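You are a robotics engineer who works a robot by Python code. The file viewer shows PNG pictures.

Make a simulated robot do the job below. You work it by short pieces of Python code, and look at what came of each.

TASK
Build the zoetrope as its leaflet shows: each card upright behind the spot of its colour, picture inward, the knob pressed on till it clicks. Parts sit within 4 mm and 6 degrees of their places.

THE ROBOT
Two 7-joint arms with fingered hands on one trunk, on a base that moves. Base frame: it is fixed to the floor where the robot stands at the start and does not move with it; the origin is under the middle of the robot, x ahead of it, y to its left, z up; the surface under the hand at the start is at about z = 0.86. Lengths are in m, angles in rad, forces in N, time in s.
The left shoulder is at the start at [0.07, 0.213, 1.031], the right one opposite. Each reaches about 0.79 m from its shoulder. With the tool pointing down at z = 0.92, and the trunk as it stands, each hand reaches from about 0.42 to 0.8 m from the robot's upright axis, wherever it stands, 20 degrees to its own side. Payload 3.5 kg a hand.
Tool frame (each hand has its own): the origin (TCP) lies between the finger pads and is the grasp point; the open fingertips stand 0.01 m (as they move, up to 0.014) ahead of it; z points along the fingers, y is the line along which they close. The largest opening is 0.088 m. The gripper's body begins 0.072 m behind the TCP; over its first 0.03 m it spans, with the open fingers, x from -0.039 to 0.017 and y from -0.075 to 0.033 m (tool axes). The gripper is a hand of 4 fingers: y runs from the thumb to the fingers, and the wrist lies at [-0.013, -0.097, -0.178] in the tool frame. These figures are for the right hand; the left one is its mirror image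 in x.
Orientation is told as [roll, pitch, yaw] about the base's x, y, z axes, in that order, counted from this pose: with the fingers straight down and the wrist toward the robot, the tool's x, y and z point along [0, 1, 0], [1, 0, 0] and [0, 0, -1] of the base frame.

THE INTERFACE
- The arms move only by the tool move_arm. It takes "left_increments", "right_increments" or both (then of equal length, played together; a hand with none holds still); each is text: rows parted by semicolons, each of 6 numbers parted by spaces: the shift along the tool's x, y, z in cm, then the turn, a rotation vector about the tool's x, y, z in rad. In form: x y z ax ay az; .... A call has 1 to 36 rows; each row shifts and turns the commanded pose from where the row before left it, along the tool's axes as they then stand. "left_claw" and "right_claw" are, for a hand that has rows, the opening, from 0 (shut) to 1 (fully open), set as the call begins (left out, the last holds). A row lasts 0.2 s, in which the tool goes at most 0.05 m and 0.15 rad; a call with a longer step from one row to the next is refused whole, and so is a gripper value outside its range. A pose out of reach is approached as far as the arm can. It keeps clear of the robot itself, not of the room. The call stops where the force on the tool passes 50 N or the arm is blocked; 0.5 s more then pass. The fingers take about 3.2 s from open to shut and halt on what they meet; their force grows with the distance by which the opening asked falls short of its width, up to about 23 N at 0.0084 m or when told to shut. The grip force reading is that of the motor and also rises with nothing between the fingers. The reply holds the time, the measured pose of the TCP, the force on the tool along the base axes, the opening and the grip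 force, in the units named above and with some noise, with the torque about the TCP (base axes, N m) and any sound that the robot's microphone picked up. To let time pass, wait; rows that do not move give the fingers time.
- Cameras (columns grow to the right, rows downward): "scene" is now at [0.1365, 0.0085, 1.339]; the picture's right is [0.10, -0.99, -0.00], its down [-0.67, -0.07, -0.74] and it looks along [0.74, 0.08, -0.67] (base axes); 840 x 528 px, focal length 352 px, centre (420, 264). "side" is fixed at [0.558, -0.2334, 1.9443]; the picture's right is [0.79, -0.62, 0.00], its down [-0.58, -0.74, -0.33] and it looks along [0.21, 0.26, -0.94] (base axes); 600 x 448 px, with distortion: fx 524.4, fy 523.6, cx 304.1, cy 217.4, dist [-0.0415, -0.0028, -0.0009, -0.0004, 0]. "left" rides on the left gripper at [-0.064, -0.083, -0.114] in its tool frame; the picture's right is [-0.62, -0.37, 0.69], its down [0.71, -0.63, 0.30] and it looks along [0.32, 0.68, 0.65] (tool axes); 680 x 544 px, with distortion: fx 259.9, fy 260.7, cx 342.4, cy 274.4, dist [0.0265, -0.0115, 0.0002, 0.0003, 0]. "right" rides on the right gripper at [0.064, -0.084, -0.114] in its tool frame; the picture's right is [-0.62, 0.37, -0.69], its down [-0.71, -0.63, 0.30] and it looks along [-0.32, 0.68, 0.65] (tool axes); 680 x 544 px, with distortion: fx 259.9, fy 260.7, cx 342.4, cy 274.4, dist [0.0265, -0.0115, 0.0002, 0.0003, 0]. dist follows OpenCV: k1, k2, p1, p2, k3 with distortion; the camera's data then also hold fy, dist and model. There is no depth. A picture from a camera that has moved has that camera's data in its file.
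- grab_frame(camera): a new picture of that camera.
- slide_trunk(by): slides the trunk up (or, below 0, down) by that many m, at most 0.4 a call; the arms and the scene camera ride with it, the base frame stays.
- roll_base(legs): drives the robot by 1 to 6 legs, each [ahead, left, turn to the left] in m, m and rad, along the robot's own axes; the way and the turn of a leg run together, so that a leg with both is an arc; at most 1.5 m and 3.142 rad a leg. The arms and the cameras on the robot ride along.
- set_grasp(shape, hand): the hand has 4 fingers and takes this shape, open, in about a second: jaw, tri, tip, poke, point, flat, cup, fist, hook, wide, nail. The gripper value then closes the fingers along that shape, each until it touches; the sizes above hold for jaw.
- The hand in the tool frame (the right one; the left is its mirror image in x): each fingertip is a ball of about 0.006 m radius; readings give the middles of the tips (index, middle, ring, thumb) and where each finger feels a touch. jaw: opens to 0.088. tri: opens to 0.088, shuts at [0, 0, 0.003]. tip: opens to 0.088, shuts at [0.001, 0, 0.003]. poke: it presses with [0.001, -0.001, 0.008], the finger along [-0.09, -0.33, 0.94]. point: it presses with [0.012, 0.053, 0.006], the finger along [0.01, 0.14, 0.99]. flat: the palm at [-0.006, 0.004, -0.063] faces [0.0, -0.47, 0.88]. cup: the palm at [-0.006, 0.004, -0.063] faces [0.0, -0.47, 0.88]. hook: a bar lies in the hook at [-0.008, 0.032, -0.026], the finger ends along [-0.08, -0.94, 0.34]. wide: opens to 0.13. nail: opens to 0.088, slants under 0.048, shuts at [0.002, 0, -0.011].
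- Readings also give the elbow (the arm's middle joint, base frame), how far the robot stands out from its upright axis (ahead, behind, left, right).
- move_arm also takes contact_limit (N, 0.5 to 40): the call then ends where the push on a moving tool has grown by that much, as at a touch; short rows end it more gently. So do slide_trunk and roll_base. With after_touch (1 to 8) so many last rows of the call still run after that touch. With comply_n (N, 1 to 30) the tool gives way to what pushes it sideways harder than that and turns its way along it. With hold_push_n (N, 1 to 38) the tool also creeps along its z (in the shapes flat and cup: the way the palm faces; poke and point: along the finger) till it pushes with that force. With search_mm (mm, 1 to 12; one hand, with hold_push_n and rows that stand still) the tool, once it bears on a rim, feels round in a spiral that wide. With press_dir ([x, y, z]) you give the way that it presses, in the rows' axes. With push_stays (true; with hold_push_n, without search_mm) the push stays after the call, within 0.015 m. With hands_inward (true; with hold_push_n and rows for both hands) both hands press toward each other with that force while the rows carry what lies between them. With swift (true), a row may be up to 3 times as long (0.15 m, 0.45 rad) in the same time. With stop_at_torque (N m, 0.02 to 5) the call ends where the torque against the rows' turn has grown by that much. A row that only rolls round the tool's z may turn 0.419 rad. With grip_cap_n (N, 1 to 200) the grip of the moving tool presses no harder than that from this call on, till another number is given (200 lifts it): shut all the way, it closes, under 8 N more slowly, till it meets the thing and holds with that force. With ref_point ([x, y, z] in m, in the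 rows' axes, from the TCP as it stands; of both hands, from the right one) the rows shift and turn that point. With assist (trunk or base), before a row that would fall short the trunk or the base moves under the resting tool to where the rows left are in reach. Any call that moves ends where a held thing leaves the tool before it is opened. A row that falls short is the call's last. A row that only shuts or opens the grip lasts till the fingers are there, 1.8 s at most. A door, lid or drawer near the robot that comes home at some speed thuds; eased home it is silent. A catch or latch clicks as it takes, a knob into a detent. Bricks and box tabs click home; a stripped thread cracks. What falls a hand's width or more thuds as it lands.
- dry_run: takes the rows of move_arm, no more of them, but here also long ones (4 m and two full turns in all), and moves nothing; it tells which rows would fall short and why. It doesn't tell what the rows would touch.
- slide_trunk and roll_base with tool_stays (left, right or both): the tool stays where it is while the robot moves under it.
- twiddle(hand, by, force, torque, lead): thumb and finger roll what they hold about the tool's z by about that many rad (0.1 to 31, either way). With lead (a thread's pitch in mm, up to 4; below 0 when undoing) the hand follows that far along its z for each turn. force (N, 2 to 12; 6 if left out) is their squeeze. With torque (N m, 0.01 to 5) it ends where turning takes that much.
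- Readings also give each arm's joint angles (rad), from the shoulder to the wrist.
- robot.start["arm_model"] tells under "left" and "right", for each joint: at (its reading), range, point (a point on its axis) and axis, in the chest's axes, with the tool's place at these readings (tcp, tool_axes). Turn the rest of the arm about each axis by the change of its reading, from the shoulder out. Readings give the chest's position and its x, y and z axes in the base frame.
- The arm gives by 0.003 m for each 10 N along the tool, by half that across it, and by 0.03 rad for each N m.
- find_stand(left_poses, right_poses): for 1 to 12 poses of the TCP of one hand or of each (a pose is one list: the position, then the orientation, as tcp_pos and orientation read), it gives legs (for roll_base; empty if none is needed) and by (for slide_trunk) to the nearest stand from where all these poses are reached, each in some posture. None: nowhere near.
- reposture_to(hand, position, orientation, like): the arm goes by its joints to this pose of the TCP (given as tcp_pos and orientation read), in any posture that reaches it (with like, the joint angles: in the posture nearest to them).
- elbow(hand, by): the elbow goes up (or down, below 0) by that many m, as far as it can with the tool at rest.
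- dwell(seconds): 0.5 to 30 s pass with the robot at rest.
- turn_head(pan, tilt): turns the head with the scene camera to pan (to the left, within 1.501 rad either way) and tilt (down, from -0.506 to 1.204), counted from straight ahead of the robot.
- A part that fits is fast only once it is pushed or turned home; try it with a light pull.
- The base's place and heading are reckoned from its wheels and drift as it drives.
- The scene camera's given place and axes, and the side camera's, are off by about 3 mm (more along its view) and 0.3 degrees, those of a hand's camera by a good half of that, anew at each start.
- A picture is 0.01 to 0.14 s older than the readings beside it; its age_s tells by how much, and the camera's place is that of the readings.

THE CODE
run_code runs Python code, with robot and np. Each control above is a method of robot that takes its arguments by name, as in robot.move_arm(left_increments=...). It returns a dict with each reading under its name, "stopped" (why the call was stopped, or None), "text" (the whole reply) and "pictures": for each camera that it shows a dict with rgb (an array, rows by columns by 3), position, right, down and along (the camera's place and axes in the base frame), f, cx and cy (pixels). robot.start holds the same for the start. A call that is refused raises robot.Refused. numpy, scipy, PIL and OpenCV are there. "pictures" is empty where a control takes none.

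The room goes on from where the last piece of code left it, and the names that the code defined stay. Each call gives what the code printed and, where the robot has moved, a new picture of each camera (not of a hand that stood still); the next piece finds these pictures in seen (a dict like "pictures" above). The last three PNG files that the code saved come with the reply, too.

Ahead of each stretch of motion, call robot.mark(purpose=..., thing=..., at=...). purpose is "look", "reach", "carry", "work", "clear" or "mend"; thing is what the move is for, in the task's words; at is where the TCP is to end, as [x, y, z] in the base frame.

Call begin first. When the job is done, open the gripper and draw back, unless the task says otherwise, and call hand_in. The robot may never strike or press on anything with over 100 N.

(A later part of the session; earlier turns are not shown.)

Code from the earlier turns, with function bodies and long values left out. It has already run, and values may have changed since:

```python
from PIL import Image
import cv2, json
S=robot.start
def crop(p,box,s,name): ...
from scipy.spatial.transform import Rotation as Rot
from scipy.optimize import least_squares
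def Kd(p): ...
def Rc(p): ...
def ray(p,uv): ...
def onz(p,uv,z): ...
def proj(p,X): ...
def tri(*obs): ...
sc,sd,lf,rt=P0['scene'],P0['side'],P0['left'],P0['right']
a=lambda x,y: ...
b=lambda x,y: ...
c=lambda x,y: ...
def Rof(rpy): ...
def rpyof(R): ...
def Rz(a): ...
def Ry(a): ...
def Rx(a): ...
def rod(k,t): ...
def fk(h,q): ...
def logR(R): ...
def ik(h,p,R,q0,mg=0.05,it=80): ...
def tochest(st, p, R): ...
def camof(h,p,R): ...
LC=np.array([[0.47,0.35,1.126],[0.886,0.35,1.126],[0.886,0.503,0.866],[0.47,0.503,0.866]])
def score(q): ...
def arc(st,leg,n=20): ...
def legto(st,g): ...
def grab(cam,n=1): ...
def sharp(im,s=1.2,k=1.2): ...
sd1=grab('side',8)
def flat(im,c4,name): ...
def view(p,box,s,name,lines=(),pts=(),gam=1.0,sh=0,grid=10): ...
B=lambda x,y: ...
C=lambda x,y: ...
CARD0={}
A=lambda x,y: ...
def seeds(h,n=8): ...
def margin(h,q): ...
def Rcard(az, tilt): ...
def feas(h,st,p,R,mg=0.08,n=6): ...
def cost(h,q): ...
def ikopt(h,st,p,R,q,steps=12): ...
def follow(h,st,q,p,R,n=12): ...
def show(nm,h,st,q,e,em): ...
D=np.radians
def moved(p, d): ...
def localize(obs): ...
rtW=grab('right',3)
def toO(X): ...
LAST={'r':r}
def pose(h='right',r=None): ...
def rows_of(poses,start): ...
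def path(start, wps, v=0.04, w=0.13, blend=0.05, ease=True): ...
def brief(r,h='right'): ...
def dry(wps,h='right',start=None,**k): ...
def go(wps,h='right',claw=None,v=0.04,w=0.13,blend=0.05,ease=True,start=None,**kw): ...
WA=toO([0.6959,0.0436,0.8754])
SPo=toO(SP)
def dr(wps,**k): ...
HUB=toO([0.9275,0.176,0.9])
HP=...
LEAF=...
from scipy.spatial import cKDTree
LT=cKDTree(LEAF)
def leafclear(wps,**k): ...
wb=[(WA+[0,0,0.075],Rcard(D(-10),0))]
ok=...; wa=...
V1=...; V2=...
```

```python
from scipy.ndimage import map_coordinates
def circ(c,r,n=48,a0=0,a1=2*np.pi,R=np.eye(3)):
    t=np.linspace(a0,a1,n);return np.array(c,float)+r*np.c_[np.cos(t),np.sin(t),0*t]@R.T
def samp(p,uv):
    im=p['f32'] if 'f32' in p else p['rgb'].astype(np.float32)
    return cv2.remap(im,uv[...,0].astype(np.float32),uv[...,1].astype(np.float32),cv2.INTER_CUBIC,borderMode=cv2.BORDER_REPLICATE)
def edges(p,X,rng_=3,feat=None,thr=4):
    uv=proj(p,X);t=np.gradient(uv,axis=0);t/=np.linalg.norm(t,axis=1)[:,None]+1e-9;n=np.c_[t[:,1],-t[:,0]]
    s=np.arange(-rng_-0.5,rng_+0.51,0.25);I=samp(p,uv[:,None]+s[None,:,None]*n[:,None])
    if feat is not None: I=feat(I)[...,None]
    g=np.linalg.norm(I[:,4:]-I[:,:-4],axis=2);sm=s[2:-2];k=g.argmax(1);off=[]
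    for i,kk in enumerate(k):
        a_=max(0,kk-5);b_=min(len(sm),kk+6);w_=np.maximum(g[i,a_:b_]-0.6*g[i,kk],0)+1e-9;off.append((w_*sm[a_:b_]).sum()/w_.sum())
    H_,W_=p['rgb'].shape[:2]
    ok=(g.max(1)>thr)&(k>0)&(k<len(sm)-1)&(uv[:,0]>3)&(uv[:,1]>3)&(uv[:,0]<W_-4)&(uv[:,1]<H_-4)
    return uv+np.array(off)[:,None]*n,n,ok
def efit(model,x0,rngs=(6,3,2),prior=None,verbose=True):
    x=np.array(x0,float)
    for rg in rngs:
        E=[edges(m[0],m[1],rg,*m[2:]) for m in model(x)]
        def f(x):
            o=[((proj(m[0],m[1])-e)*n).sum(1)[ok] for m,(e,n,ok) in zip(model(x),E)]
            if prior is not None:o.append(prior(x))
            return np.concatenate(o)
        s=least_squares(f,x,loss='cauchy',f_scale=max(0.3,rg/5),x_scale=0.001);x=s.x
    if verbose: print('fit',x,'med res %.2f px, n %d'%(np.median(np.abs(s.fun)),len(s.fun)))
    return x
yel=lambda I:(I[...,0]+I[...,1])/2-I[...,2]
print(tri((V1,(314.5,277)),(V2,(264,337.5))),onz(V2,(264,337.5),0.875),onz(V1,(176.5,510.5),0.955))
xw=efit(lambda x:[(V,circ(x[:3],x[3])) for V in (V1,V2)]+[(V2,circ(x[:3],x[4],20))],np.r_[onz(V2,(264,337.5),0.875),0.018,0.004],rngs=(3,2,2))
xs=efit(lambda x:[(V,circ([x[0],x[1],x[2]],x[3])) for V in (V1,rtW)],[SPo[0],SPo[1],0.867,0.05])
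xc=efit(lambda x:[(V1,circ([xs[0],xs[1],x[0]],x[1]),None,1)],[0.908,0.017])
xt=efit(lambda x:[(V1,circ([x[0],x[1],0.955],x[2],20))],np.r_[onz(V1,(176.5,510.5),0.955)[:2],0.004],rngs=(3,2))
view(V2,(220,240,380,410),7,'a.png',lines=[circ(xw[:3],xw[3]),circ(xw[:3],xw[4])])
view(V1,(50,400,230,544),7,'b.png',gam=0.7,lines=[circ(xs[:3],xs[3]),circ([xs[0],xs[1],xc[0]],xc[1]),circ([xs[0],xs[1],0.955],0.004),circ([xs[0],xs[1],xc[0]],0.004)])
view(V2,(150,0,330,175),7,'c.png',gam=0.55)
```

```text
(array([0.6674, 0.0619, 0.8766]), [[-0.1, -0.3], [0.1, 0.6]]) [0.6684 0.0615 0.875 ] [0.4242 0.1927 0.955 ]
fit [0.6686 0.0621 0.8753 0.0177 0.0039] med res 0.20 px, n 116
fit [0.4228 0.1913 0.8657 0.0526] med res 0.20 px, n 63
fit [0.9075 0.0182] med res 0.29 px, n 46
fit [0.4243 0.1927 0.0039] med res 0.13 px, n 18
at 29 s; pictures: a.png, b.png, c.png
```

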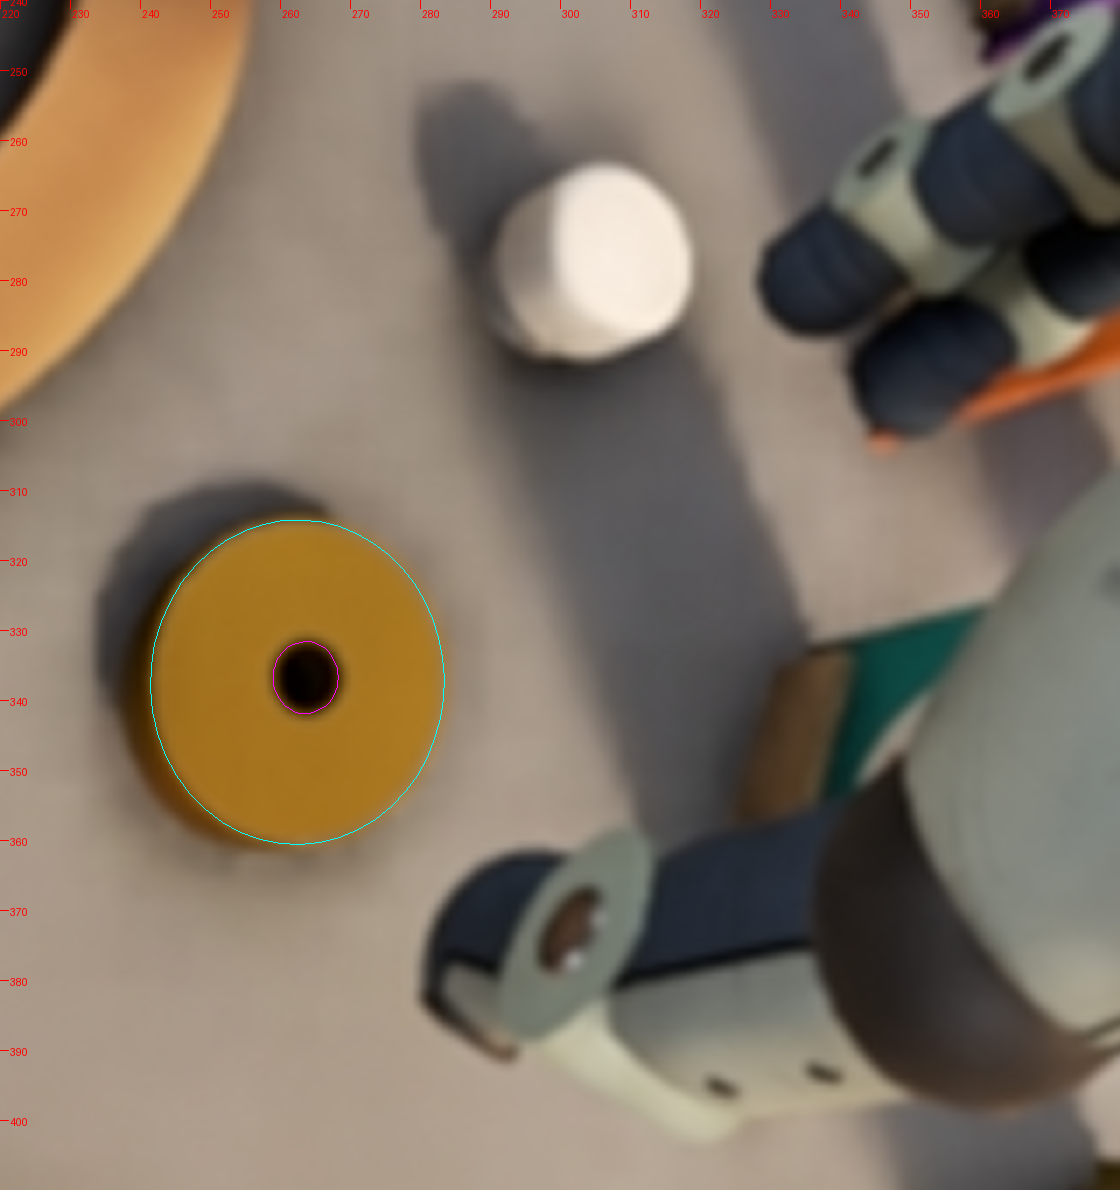

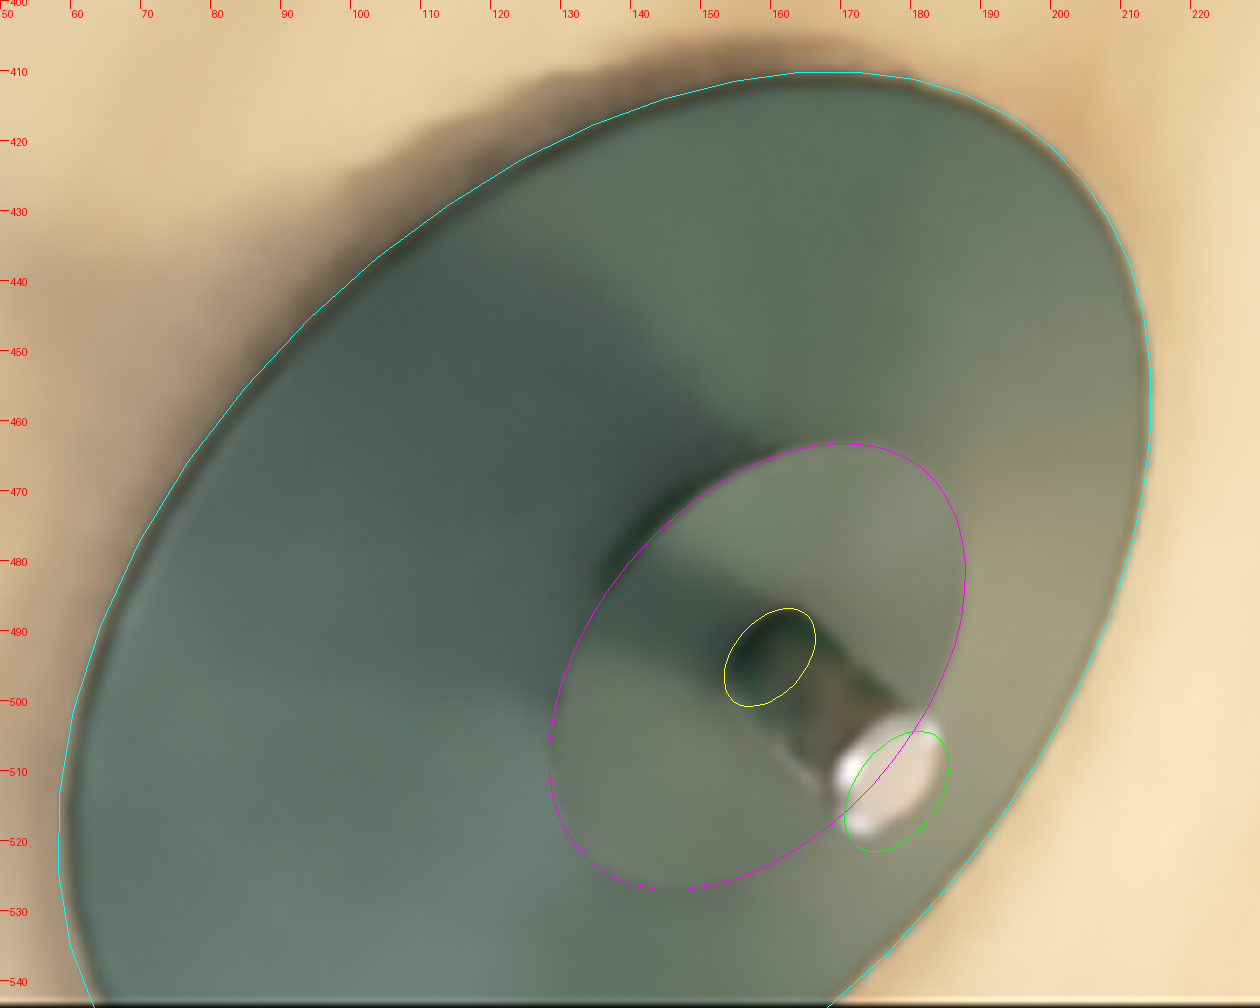

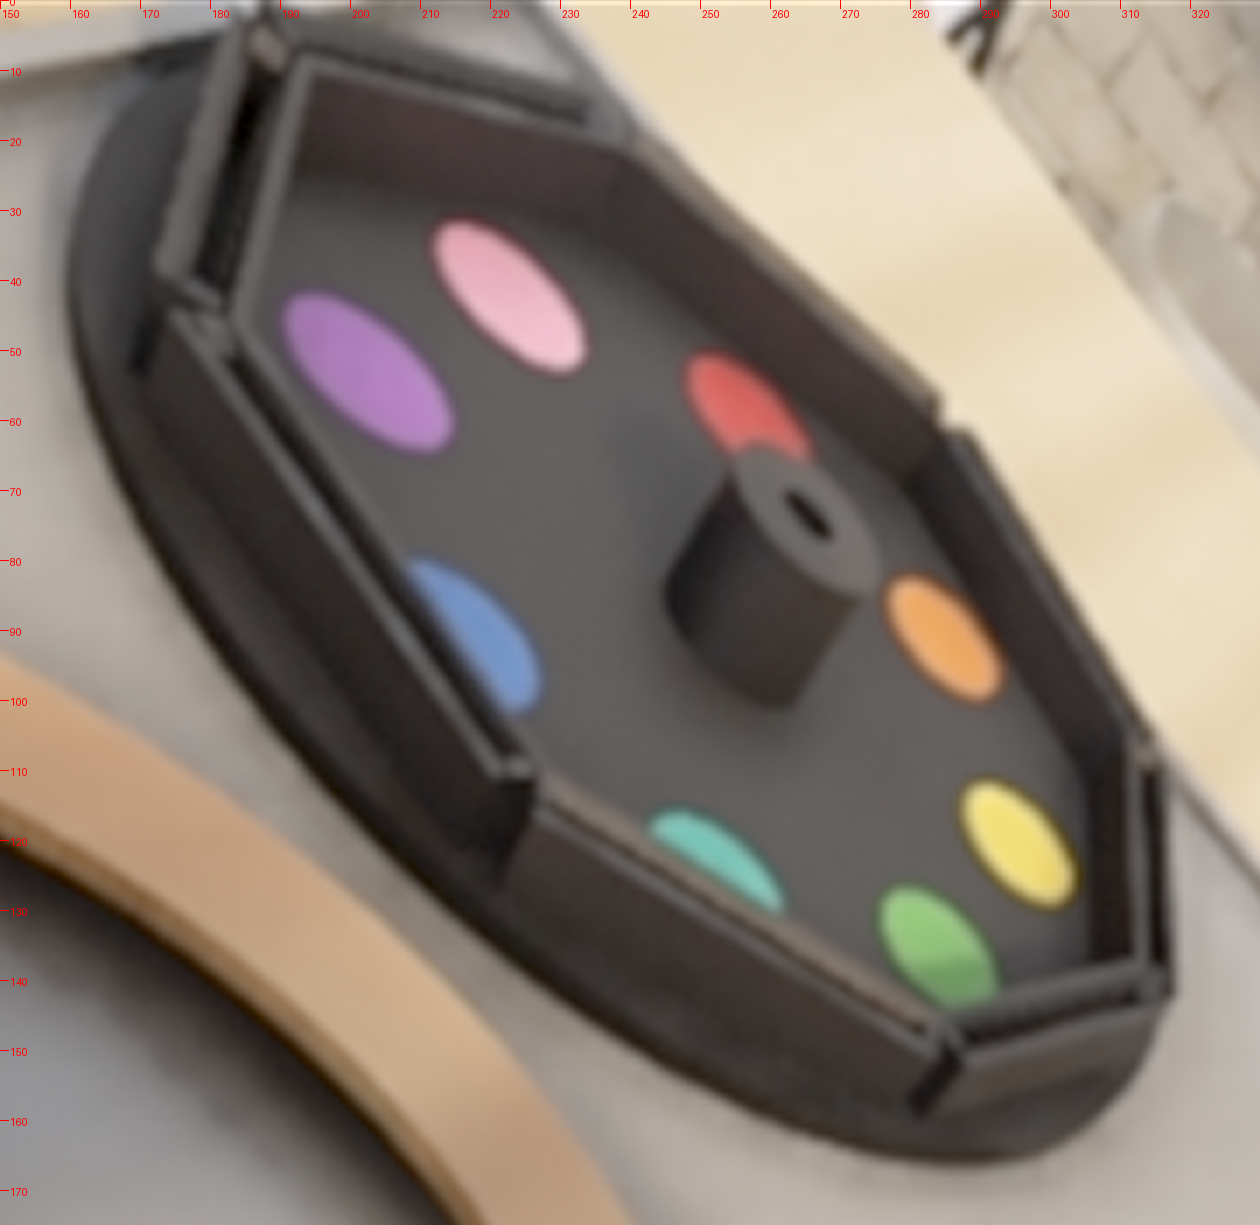

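```python
def toward(V,c): d_=V['position']-c;return np.arctan2(d_[1],d_[0])
xb=efit(lambda x:[(V,circ([xw[0],xw[1],x[0]],xw[3],20,toward(V,xw[:3])+0.1,toward(V,xw[:3])+1.0)) for V in (V1,V2)],[0.869],rngs=(2,2))
def intool(V):
    p_,R_=V['pose'];q=dict(V);q['position']=R_.T@(V['position']-p_)
    for k in ('right','down','along'):q[k]=R_.T@V[k]
    return q
T2=intool(V2);print(T2['position'],T2['right'],T2['down'],T2['along']);T1=intool(V1);print(T1['position'],T1['right'],T1['down'],T1['along'])
def sph(p,c,r,n=30):
    d_=np.array(c)-p['position'];d_/=np.linalg.norm(d_);u=np.cross(d_,p['down']);u/=np.linalg.norm(u);return circ(c,r,n,R=np.c_[u,np.cross(d_,u),d_])
tips=np.array(LAST['r']['right_fingertips'])
view(T2,(260,240,400,410),7,'a.png',lines=[sph(T2,t,0.006) for t in tips[[0,1,3]]],gam=0.7)
print([robot.grab_frame(camera='right')['pictures']['right']['position'] for _ in range(4)],[robot.grab_frame(camera='right')['pictures']['right']['along'] for _ in range(4)])
print(robot.grab_frame(camera='right')['text'])
```

```text
fit [0.868] med res 0.08 px, n 39
[ 0.0653 -0.0847 -0.1145] [-0.6203  0.3696 -0.6918] [-0.715  -0.629   0.3051] [-0.3224  0.684   0.6544]
[ 0.064  -0.0839 -0.1148] [-0.6206  0.3685 -0.6921] [-0.7145 -0.6295  0.3055] [-0.3231  0.6841  0.654 ]
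[array([0.5936, 0.1376, 1.0659]), array([0.5936, 0.1376, 1.0659]), array([0.5936, 0.1376, 1.0659]), array([0.5936, 0.1376, 1.0659])] [array([ 0.6217, -0.4326, -0.6529]), array([ 0.6217, -0.4326, -0.6529]), array([ 0.6217, -0.4326, -0.6529]), array([ 0.6217, -0.4326, -0.6529])]
taken
at 29 s; pictures: a.png
```

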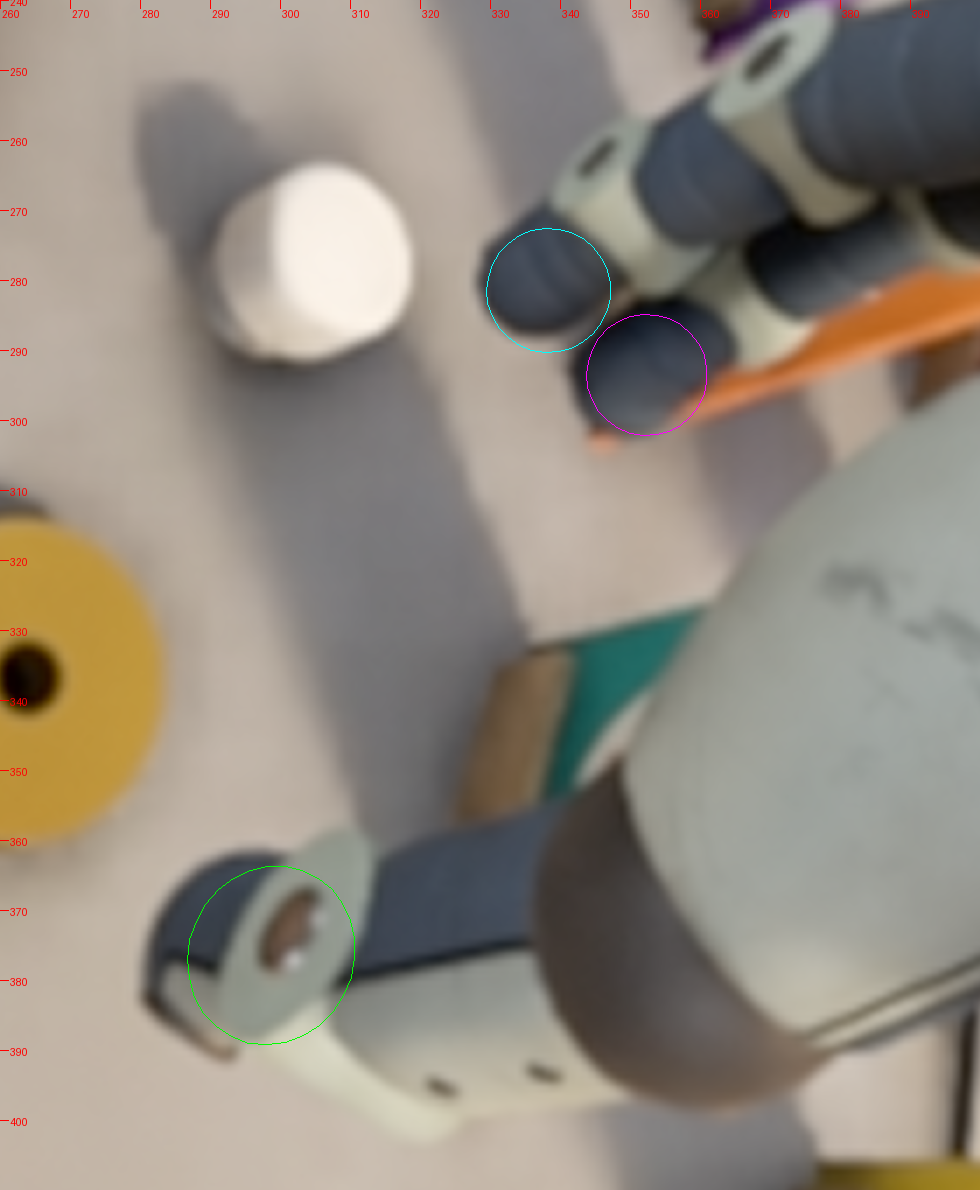

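```python
MT=np.array([0.064,-0.0836,-0.1143]);MR=Rot.from_matrix([Rc(T1),Rc(T2),Rof(S['right_orientation']).T@Rc(rt)]).mean().as_matrix()
def pose_cam(V): R_=Rc(V)@MR.T;return np.array(V['position'])-R_@MT,R_
_pose_read=pose
def pose(h='right',r=None):
    if h=='right' and r is None: return pose_cam(robot.grab_frame(camera='right')['pictures']['right'])
    return _pose_read(h,r)
def snap(n=4):
    V=grab('right',n);V['pose']=pose_cam(V);return V
V1['pose']=pose_cam(V1);V2['pose']=pose_cam(V2)
def still(n=1,claw=None,**kw):
    if claw is not None: kw['right_claw']=float(claw)
    r=robot.move_arm(right_increments='; '.join(['0 0 0 0 0 0']*n),**kw);LAST['r']=r;brief(r);return r
Rw=Rcard(D(-10),0)
robot.mark(purpose='reach',thing='washer',at=[xw[0],xw[1],0.878])
go([([xw[0],xw[1],0.92],Rw),([xw[0],xw[1],0.884],Rw)],v=0.025,claw=0.54)
go([([xw[0],xw[1],0.874],Rw)],v=0.0015,ease=False,contact_limit=2.0)
print(pose()[0],LAST['r']['right_fingertips'])
V=snap();view(V,(260,250,420,410),6,'a.png',lines=[circ(xw[:3],xw[3])])
```

```text
stop: None | t 30.6 pos [0.6708, 0.0589, 0.8841] ori [-0.003, -0.005, -0.17] F [0.6, -0.2, -0.5] gap 0.0473 grip 0.1 q [2.628, 0.716, -0.497, 1.944, 0.579, 0.223, 0.452]
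    right joints allow a turn about the tool's z of: [3.665, -4.363]
    rows 5 err mm [ 2.1 -2.8  0.1] deg [-0.35 -0.15  0.14]
stop: stopped in row 8 (right hand): the force on the tool changed by as much as was asked; the commanded pose now lies on the row's line, as far along as the tool got | t 33.0 pos [0.668, 0.0618, 0.8763] ori [-0.004, 0.005, -0.175] F [0.3, 0.0, 0.4] gap 0.0476 grip 0.0 q [2.599, 0.723, -0.476, 1.937, 0.583, 0.225, 0.469]
    right_touch: [[0.0107, 0.0316, 0.0099], -, -, -]
    right joints allow a turn about the tool's z of: [3.665, -4.363]
    stopped in row 8 (right hand): the force on the tool changed by as much as was asked; the commanded pose now lies on the row's line, as far along as the tool got
    rows 8 err mm [-1.4 -0.3  1.7] deg [-0.31  0.3  -0.19]
[0.6673 0.0618 0.8757] [[0.0077, 0.0307, 0.004], [-0.0072, 0.0294, 0.0029], [-0.0211, -0.0066, -0.0461], [-0.0005, -0.03, 0.0033]]
at 33 s; pictures: scene, right, side, a.png
```

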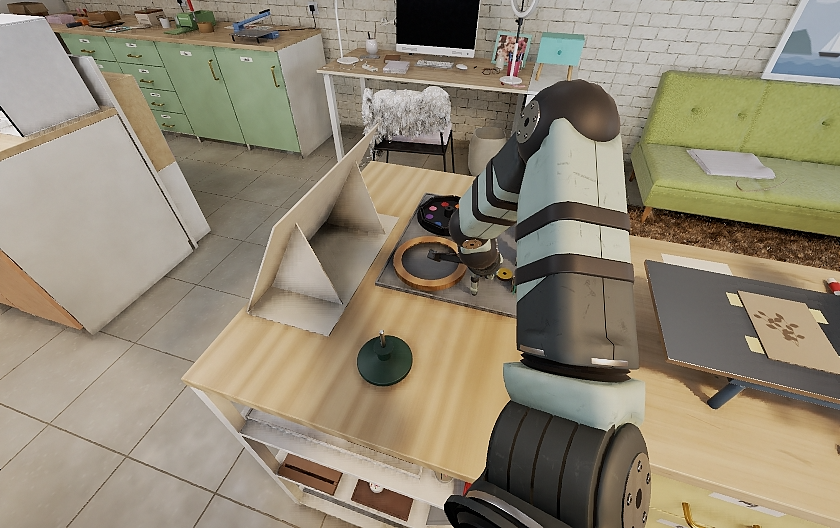

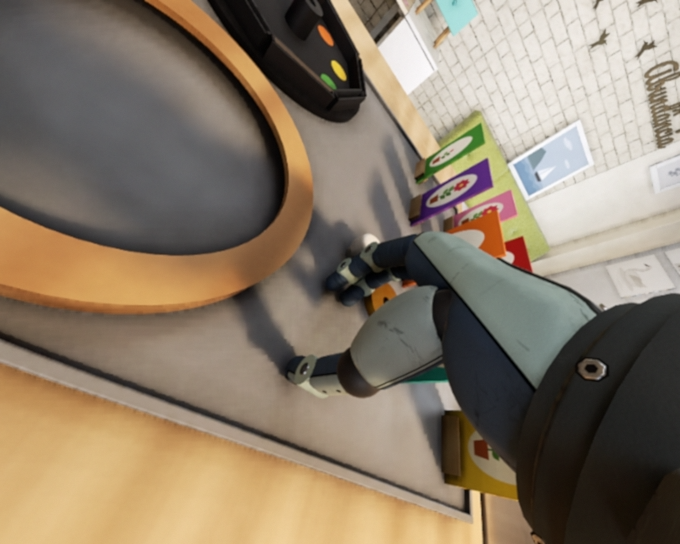

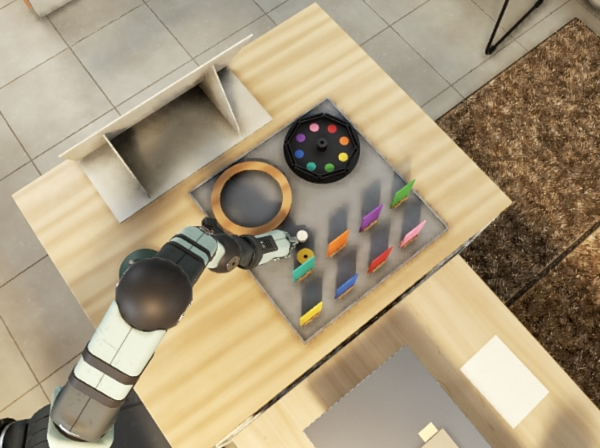

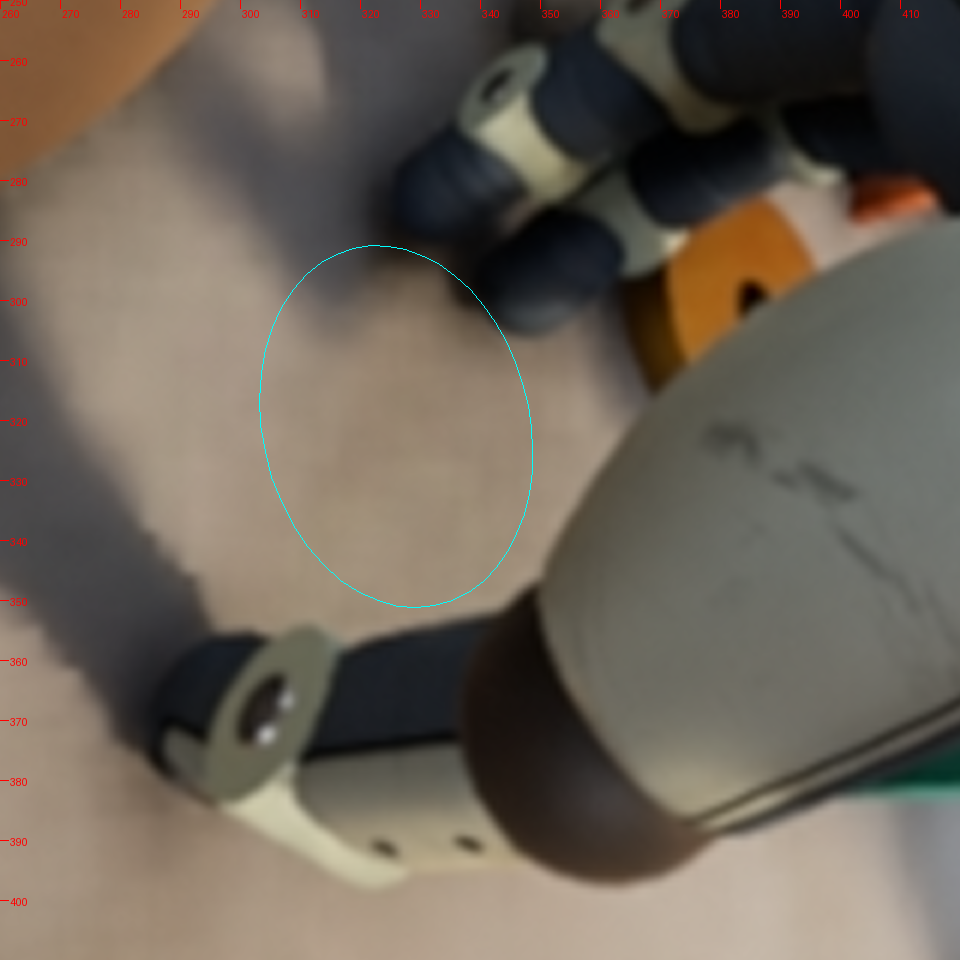

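```python
r=LAST['r'];print(r['robot x, y, heading'],r['chest position'],r['chest axes'])
V3=V;sd2=grab('side',6)
view(sd2,(255,205,355,295),12,'a.png',sh=0.7)
Image.fromarray(np.clip(np.abs(sd2['f32']-sd1['f32'])*3,0,255).astype(np.uint8)[90:350,180:450]).resize((1080,1040)).save('b.png')
view(V3,(340,200,520,520),4,'c.png')
print(toO(onz(sd2,(305,256),0.875)),toO(onz(sd1,(274.4,252),0.875)),onz(V3,(385.5,300),0.875),toO(CARD0['teal']),toO([0.7606,0.0347,0.8901]))
```

```text
[0.003, -0.0591, 1.221] [0.0036, -0.0577, 1.1414] [[0.3426, 0.9395, -0.0022], [-0.9395, 0.3426, 0.001], [0.0017, 0.0017, 1.0]]
[0.7117 0.0133 0.875 ] [0.6651 0.0591 0.875 ] [0.7143 0.0166 0.875 ] [ 0.6866 -0.0149  0.9567] [0.7316 0.0518 0.8901]
at 33 s; pictures: a.png, b.png, c.png
```

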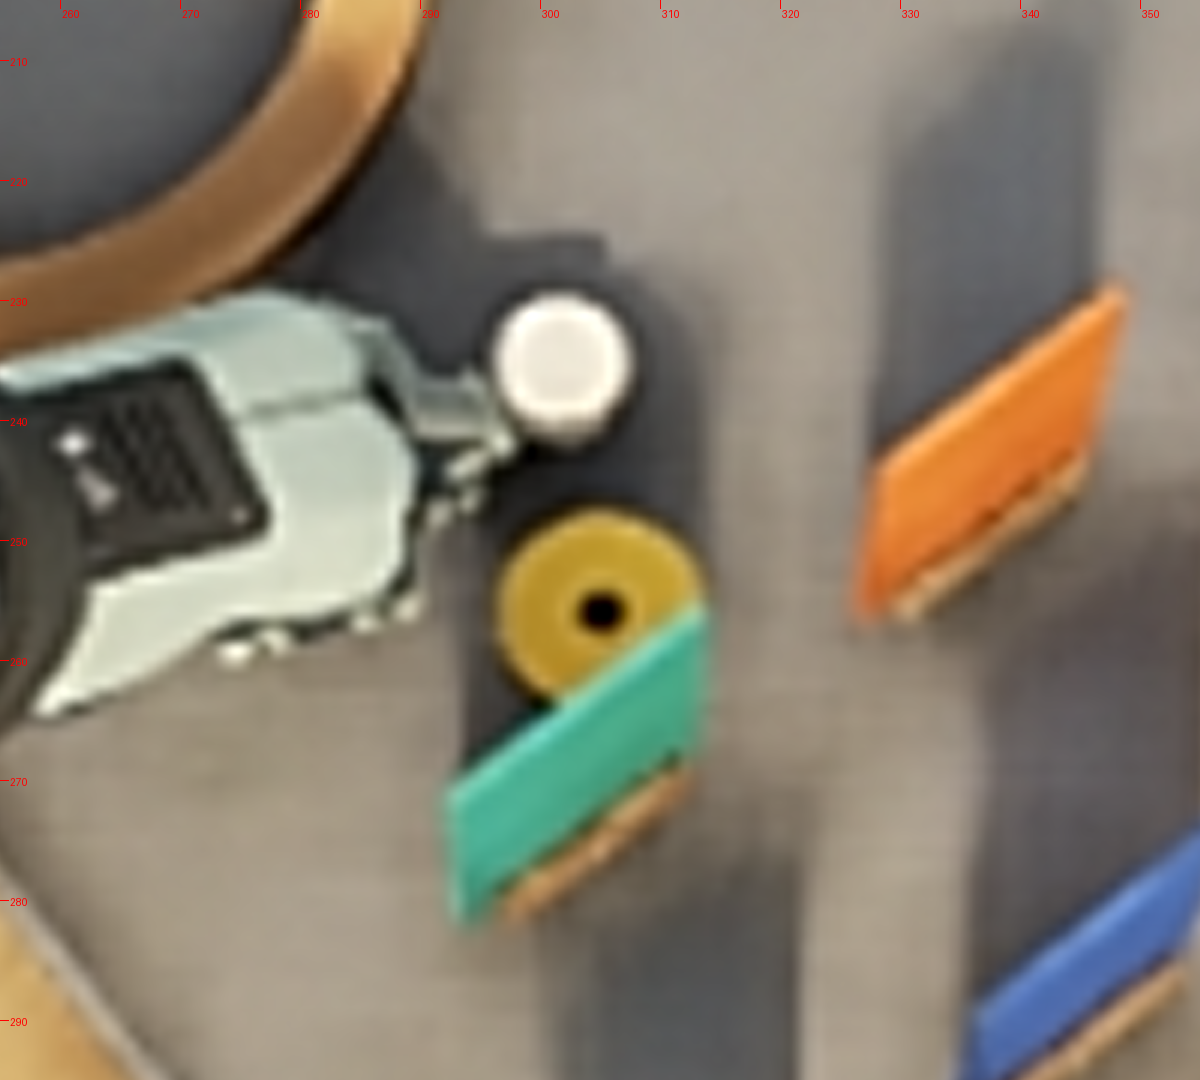

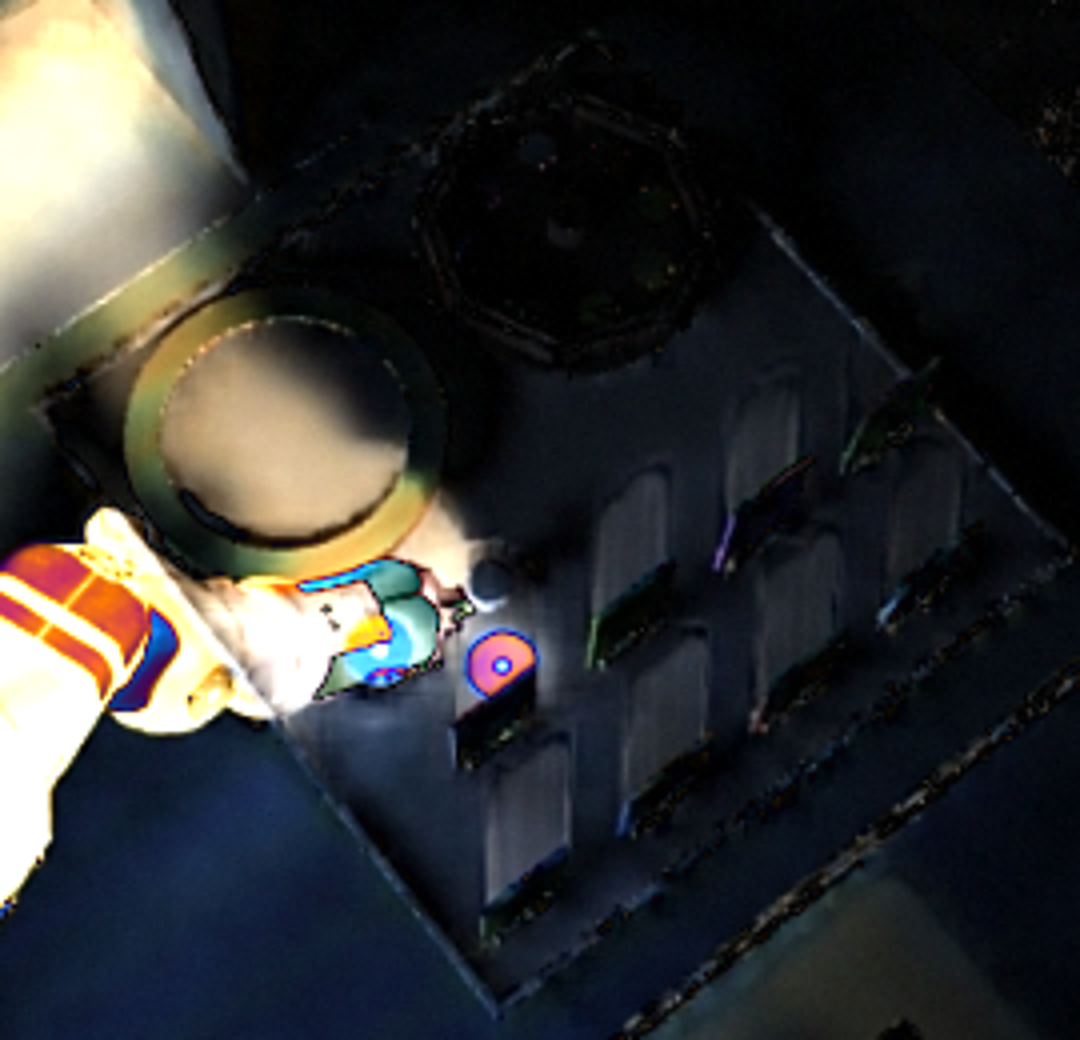

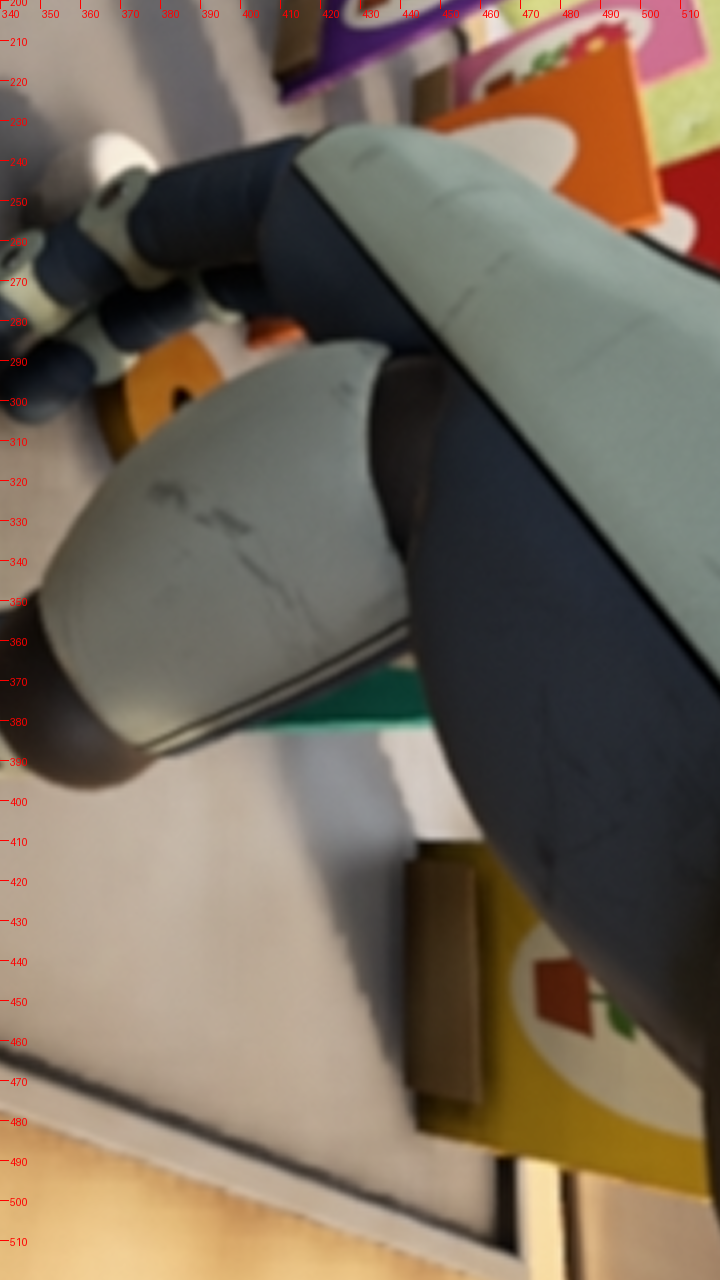

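```python
W2=np.array([0.7145,0.0162,0.875]);Rw=Rcard(D(2),D(-18))
p,R=pose()
wa=[(p+[0,0,0.035],R),(np.r_[W2[:2],0.925],Rw)]
SPh=np.array([0.4228,0.1913,0.951])
print(dr(wa+[(np.r_[W2[:2],0.876],Rw)],blend=0.02))
for az in (0,-20,-40):
    print(az,dr(wa+[([0.68,0.05,0.98],Rw),(SPh+[0,0,0.035],Rcard(D(az),D(-18))),(SPh-[0,0,0.035],None)],blend=0.01)[:150])
robot.mark(purpose='mend',thing='washer',at=[W2[0],W2[1],0.877])
go([(p+[0,0,0.03],R),([0.705,0.032,0.925],Rw)],v=0.015,w=0.08,blend=0.02)
r=robot.set_grasp(shape='tip',hand='right');LAST['r']=r;brief(r);print(r['right_fingertips'],pose()[0])
V4=snap()
```

```text
every row is in reach
0 every row is in reach
-20 every row is in reach
-40 every row is in reach
stop: None | t 35.1 pos [0.7049, 0.0323, 0.9251] ori [-0.308, 0.002, 0.036] F [-0.7, 0.9, -0.3] gap 0.0477 grip 0.0 q [2.587, 0.597, -0.572, 1.812, 0.565, 0.031, 0.101]
    right joints allow a turn about the tool's z of: [2.269, -2.793]
    rows 9 err mm [1.  0.2 0.6] deg [0.34 0.15 0.11]
stop: None | t 36.0 pos [0.7049, 0.0326, 0.9251] ori [-0.306, 0.003, 0.036] F [-0.7, 0.7, 0.0] gap 0.0858 grip 0.1 q [2.587, 0.597, -0.571, 1.812, 0.567, 0.033, 0.103]
[[-0.0004, 0.0486, 0.0033], [-0.008, -0.0028, -0.0367], [-0.0211, -0.0066, -0.0461], [0.0, -0.05, 0.0006]] [0.706  0.0324 0.9257]
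at 36 s; pictures: scene, right, side
```

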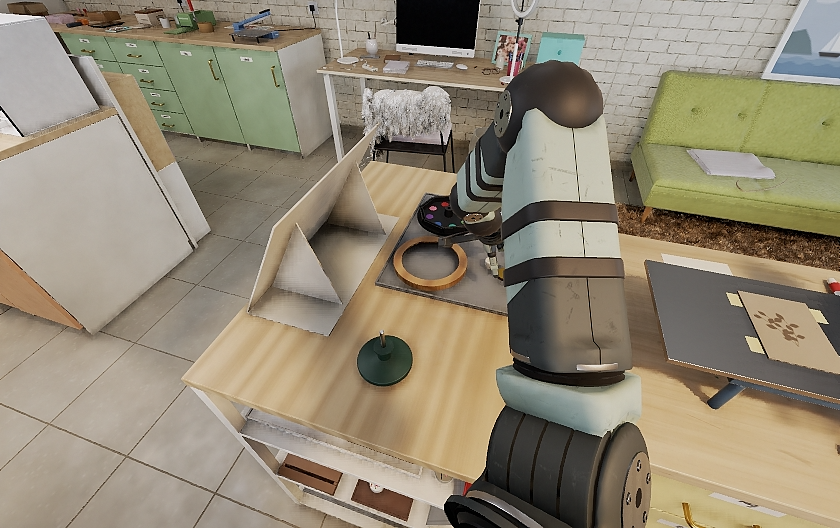

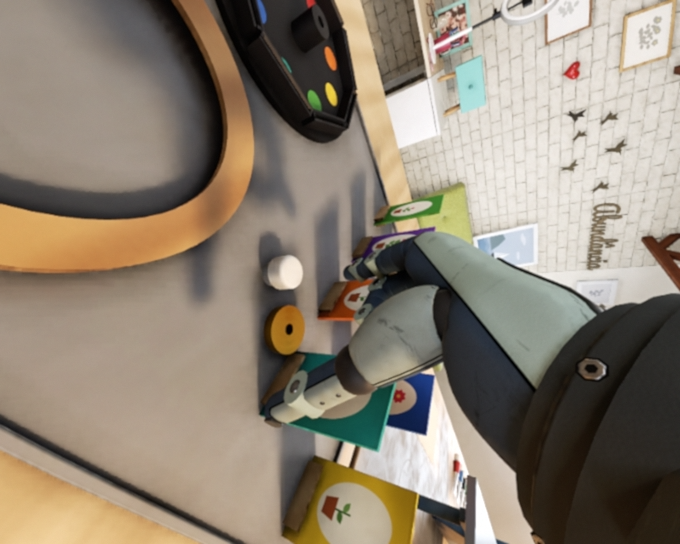

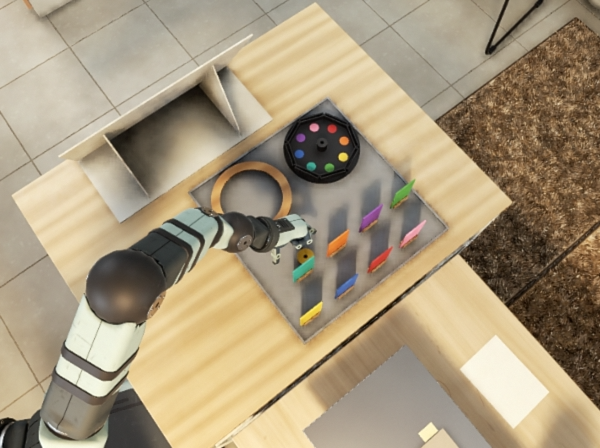

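```python
rtW['pose']=pose_cam(rtW)
def cal(V,m):
    p_,R_=V['pose'];q=dict(V);q['position']=p_+R_@(MT+m[:3]);M=R_@Rot.from_rotvec(m[3:6]).as_matrix()@MR
    q['right'],q['down'],q['along']=M.T;return q
COL=['yellow','orange','red','pink','purple','blue','teal','green']
def spotc(cx,cy,z,a0,k,rs=0.0535): a_=a0+k*np.pi/4;return np.array([cx+rs*np.cos(a_),cy+rs*np.sin(a_),z])
RG=toO([0.726,0.170,0.885])+[0.002,0.002,0];KN=toO([0.7606,0.0347,0.8901])+[0.002,0.002,0]
xr=efit(lambda x:[(V,circ(x[:3],x[3],30,toward(V,RG)+2.0,toward(V,RG)+4.3),yel) for V in (V1,V2,rtW)]+[(V,circ(x[:3],x[4],30,toward(V,RG)-1.0,toward(V,RG)+1.0),yel) for V in (V1,rtW)],np.r_[RG,0.088,0.068],rngs=(8,5,3,2))
xk=efit(lambda x:[(V,circ(x[:3],x[3],30)) for V in (V1,V2,V4)],np.r_[KN,0.012],rngs=(3,3,2))
vis=[(V1,[0,2,3,4]),(V2,[0,1,3,4]),(V3,[0,1]),(V4,[0,1]),(rtW,[1,2,3,4,0])]
xd=efit(lambda x:[(V,circ(spotc(*x[:4],k,x[4]),x[5],24)) for V,ks in vis for k in ks],[HUB[0]+.002,HUB[1]+.002,0.877,D(-63.7),0.0535,0.011],rngs=(4,3,2))
xw2=efit(lambda x:[(V4,circ([x[0],x[1],0.875],x[2])),(V4,circ([x[0],x[1],0.875],0.004,20))],[W2[0],W2[1],0.018],rngs=(3,2,2))
def mdl(x):
    m=x[:6];c_=lambda V:cal(V,m);r_=x[6:11];k_=x[11:15];d_=x[15:21];w_=x[21:25];s_=x[25:29];w2=x[29:31]
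    return [(c_(V),circ(r_[:3],r_[3],30,toward(V,RG)+2.0,toward(V,RG)+4.3),yel) for V in (V1,V2,V3,V4,rtW)]+[(c_(V),circ(r_[:3],r_[4],30,toward(V,RG)-1.0,toward(V,RG)+1.0),yel) for V in (V1,rtW)]+\
     [(c_(V),circ(k_[:3],k_[3],30)) for V in (V1,V2,V4)]+[(c_(V),circ(spotc(*d_[:4],k,d_[4]),d_[5],24)) for V,ks in vis for k in ks]+[(c_(V),circ(w_[:3],w_[3],30)) for V in (V1,V2)]+\
     [(c_(V),circ(s_[:3],s_[3])) for V in (V1,rtW)]+[(c_(V4),circ([w2[0],w2[1],w_[2]],w_[3],30))]
xa=efit(mdl,np.r_[np.zeros(6),xr,xk,xd,xw[:4],xs,xw2[:2]],rngs=(3,2),prior=lambda x:0.3*x[:6]/np.array([.0017]*3+[.003]*3))
view(V4,(240,240,400,400),7,'a.png',lines=[circ([xw2[0],xw2[1],z],0.018) for z in (0.875,0.866)]+[circ(xk[:3],xk[3]),circ([xk[0],xk[1],0.866],0.008)])
```

```text
fit [0.6984 0.1891 0.8818 0.088  0.0675] med res 0.17 px, n 124
fit [0.7299 0.0563 0.8927 0.0114] med res 0.29 px, n 78
fit [ 0.8962  0.197   0.8742 -1.1177  0.0531  0.0107] med res 0.21 px, n 351
fit [0.7164 0.0129 0.0179] med res 0.13 px, n 68
fit [-0.0004 -0.0001 -0.0118  0.0041  0.002  -0.0109  0.6997  0.1916  0.8908  0.0882  0.0677  0.735   0.0557  0.8983  0.0117  0.9005  0.2018  0.8812 -1.1137
  0.0538  0.0109  0.6701  0.0618  0.8832  0.018   0.4228  0.1916  0.8781  0.0524  0.7177  0.0154] med res 0.18 px, n 774
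at 36 s; pictures: a.png
```

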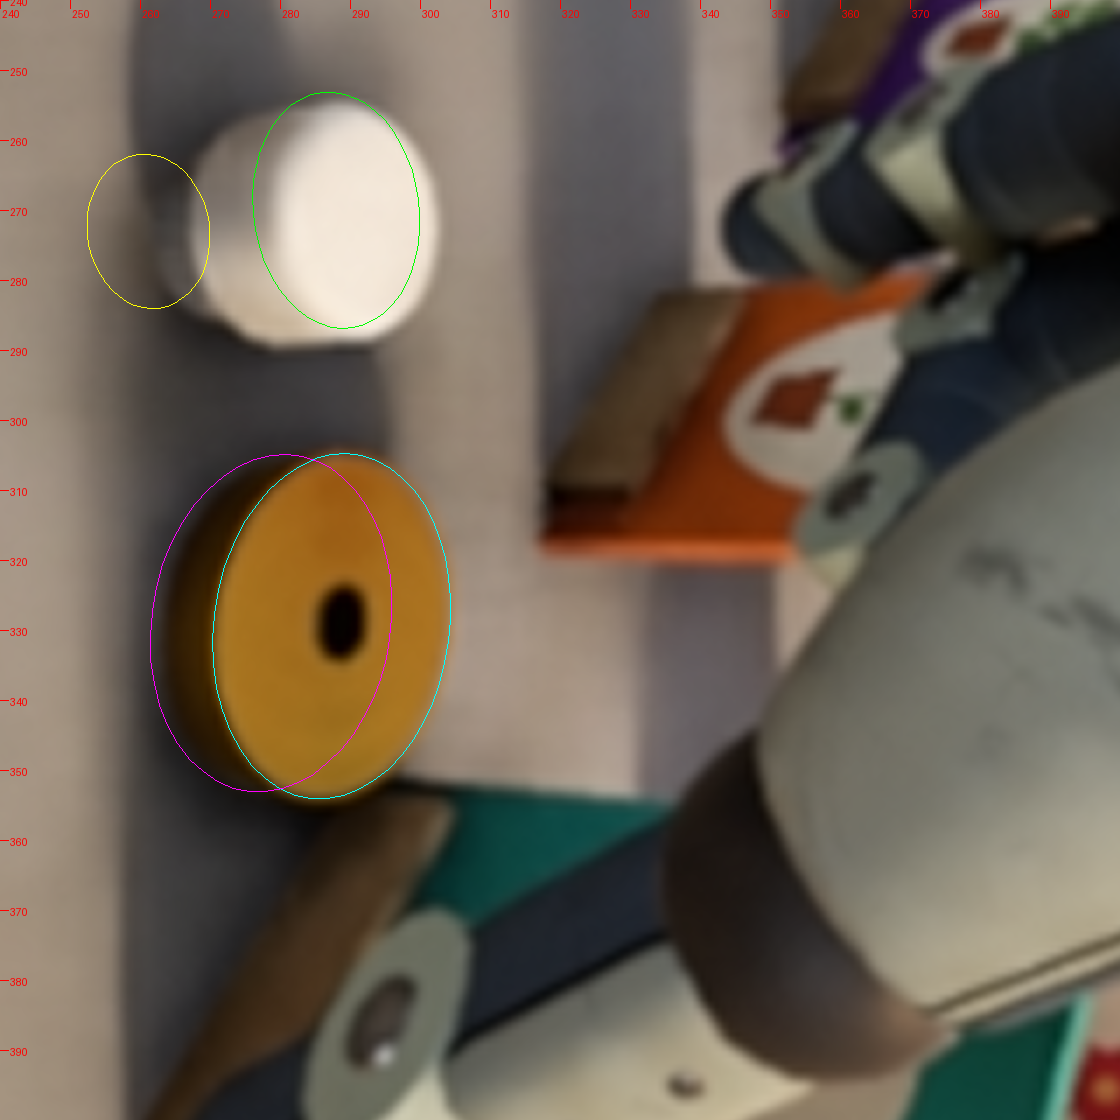

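```python
go([([0.716,0.0155,0.905],Rw),([0.716,0.015,0.890],Rw)],v=0.008,claw=0.6,blend=0.01)
V=snap();tips=np.array(LAST['r']['right_fingertips']);print(tips)
def fit_washer(V,c0,R=np.eye(3),rngs=(4,2,2)): return efit(lambda x:[(V,circ(x[:3],0.018,R=R),yel),(V,circ(x[:3],0.004,20,R=R))],c0,rngs=rngs)
xw3=fit_washer(V,[xw2[0],xw2[1],0.875]);p,R=V['pose'];print('tips',p+tips[[0,3]]@R.T)
view(V,(260,240,420,410),6,'a.png',lines=[circ(xw3,0.018)]+[sph(V,p+R@t,0.006) for t in tips[[0,3]]])
sdv=grab('side',3);view(sdv,(255,205,355,295),10,'b.png',sh=0.7)
```

```text
stop: None | t 37.9 pos [0.7165, 0.0147, 0.8881] ori [-0.316, -0.001, 0.037] F [0.4, 0.2, 1.1] gap 0.0553 grip 0.0 q [2.501, 0.679, -0.576, 1.765, 0.527, 0.101, 0.091]
    right joints allow a turn about the tool's z of: [2.094, -2.618]
    rows 7 err mm [ 1.1  0.1 -0. ] deg [-0.22 -0.03 -0.02]
[[-0.0003  0.0323  0.0033]
 [-0.0082 -0.0028 -0.039 ]
 [-0.0209 -0.0062 -0.0474]
 [-0.0002 -0.0336  0.0032]]
fit [0.7173 0.013  0.8742] med res 0.12 px, n 68
tips [[0.7494 0.0149 0.8869]
 [0.6836 0.0128 0.887 ]]
at 38 s; pictures: scene, right, side, a.png, b.png
```

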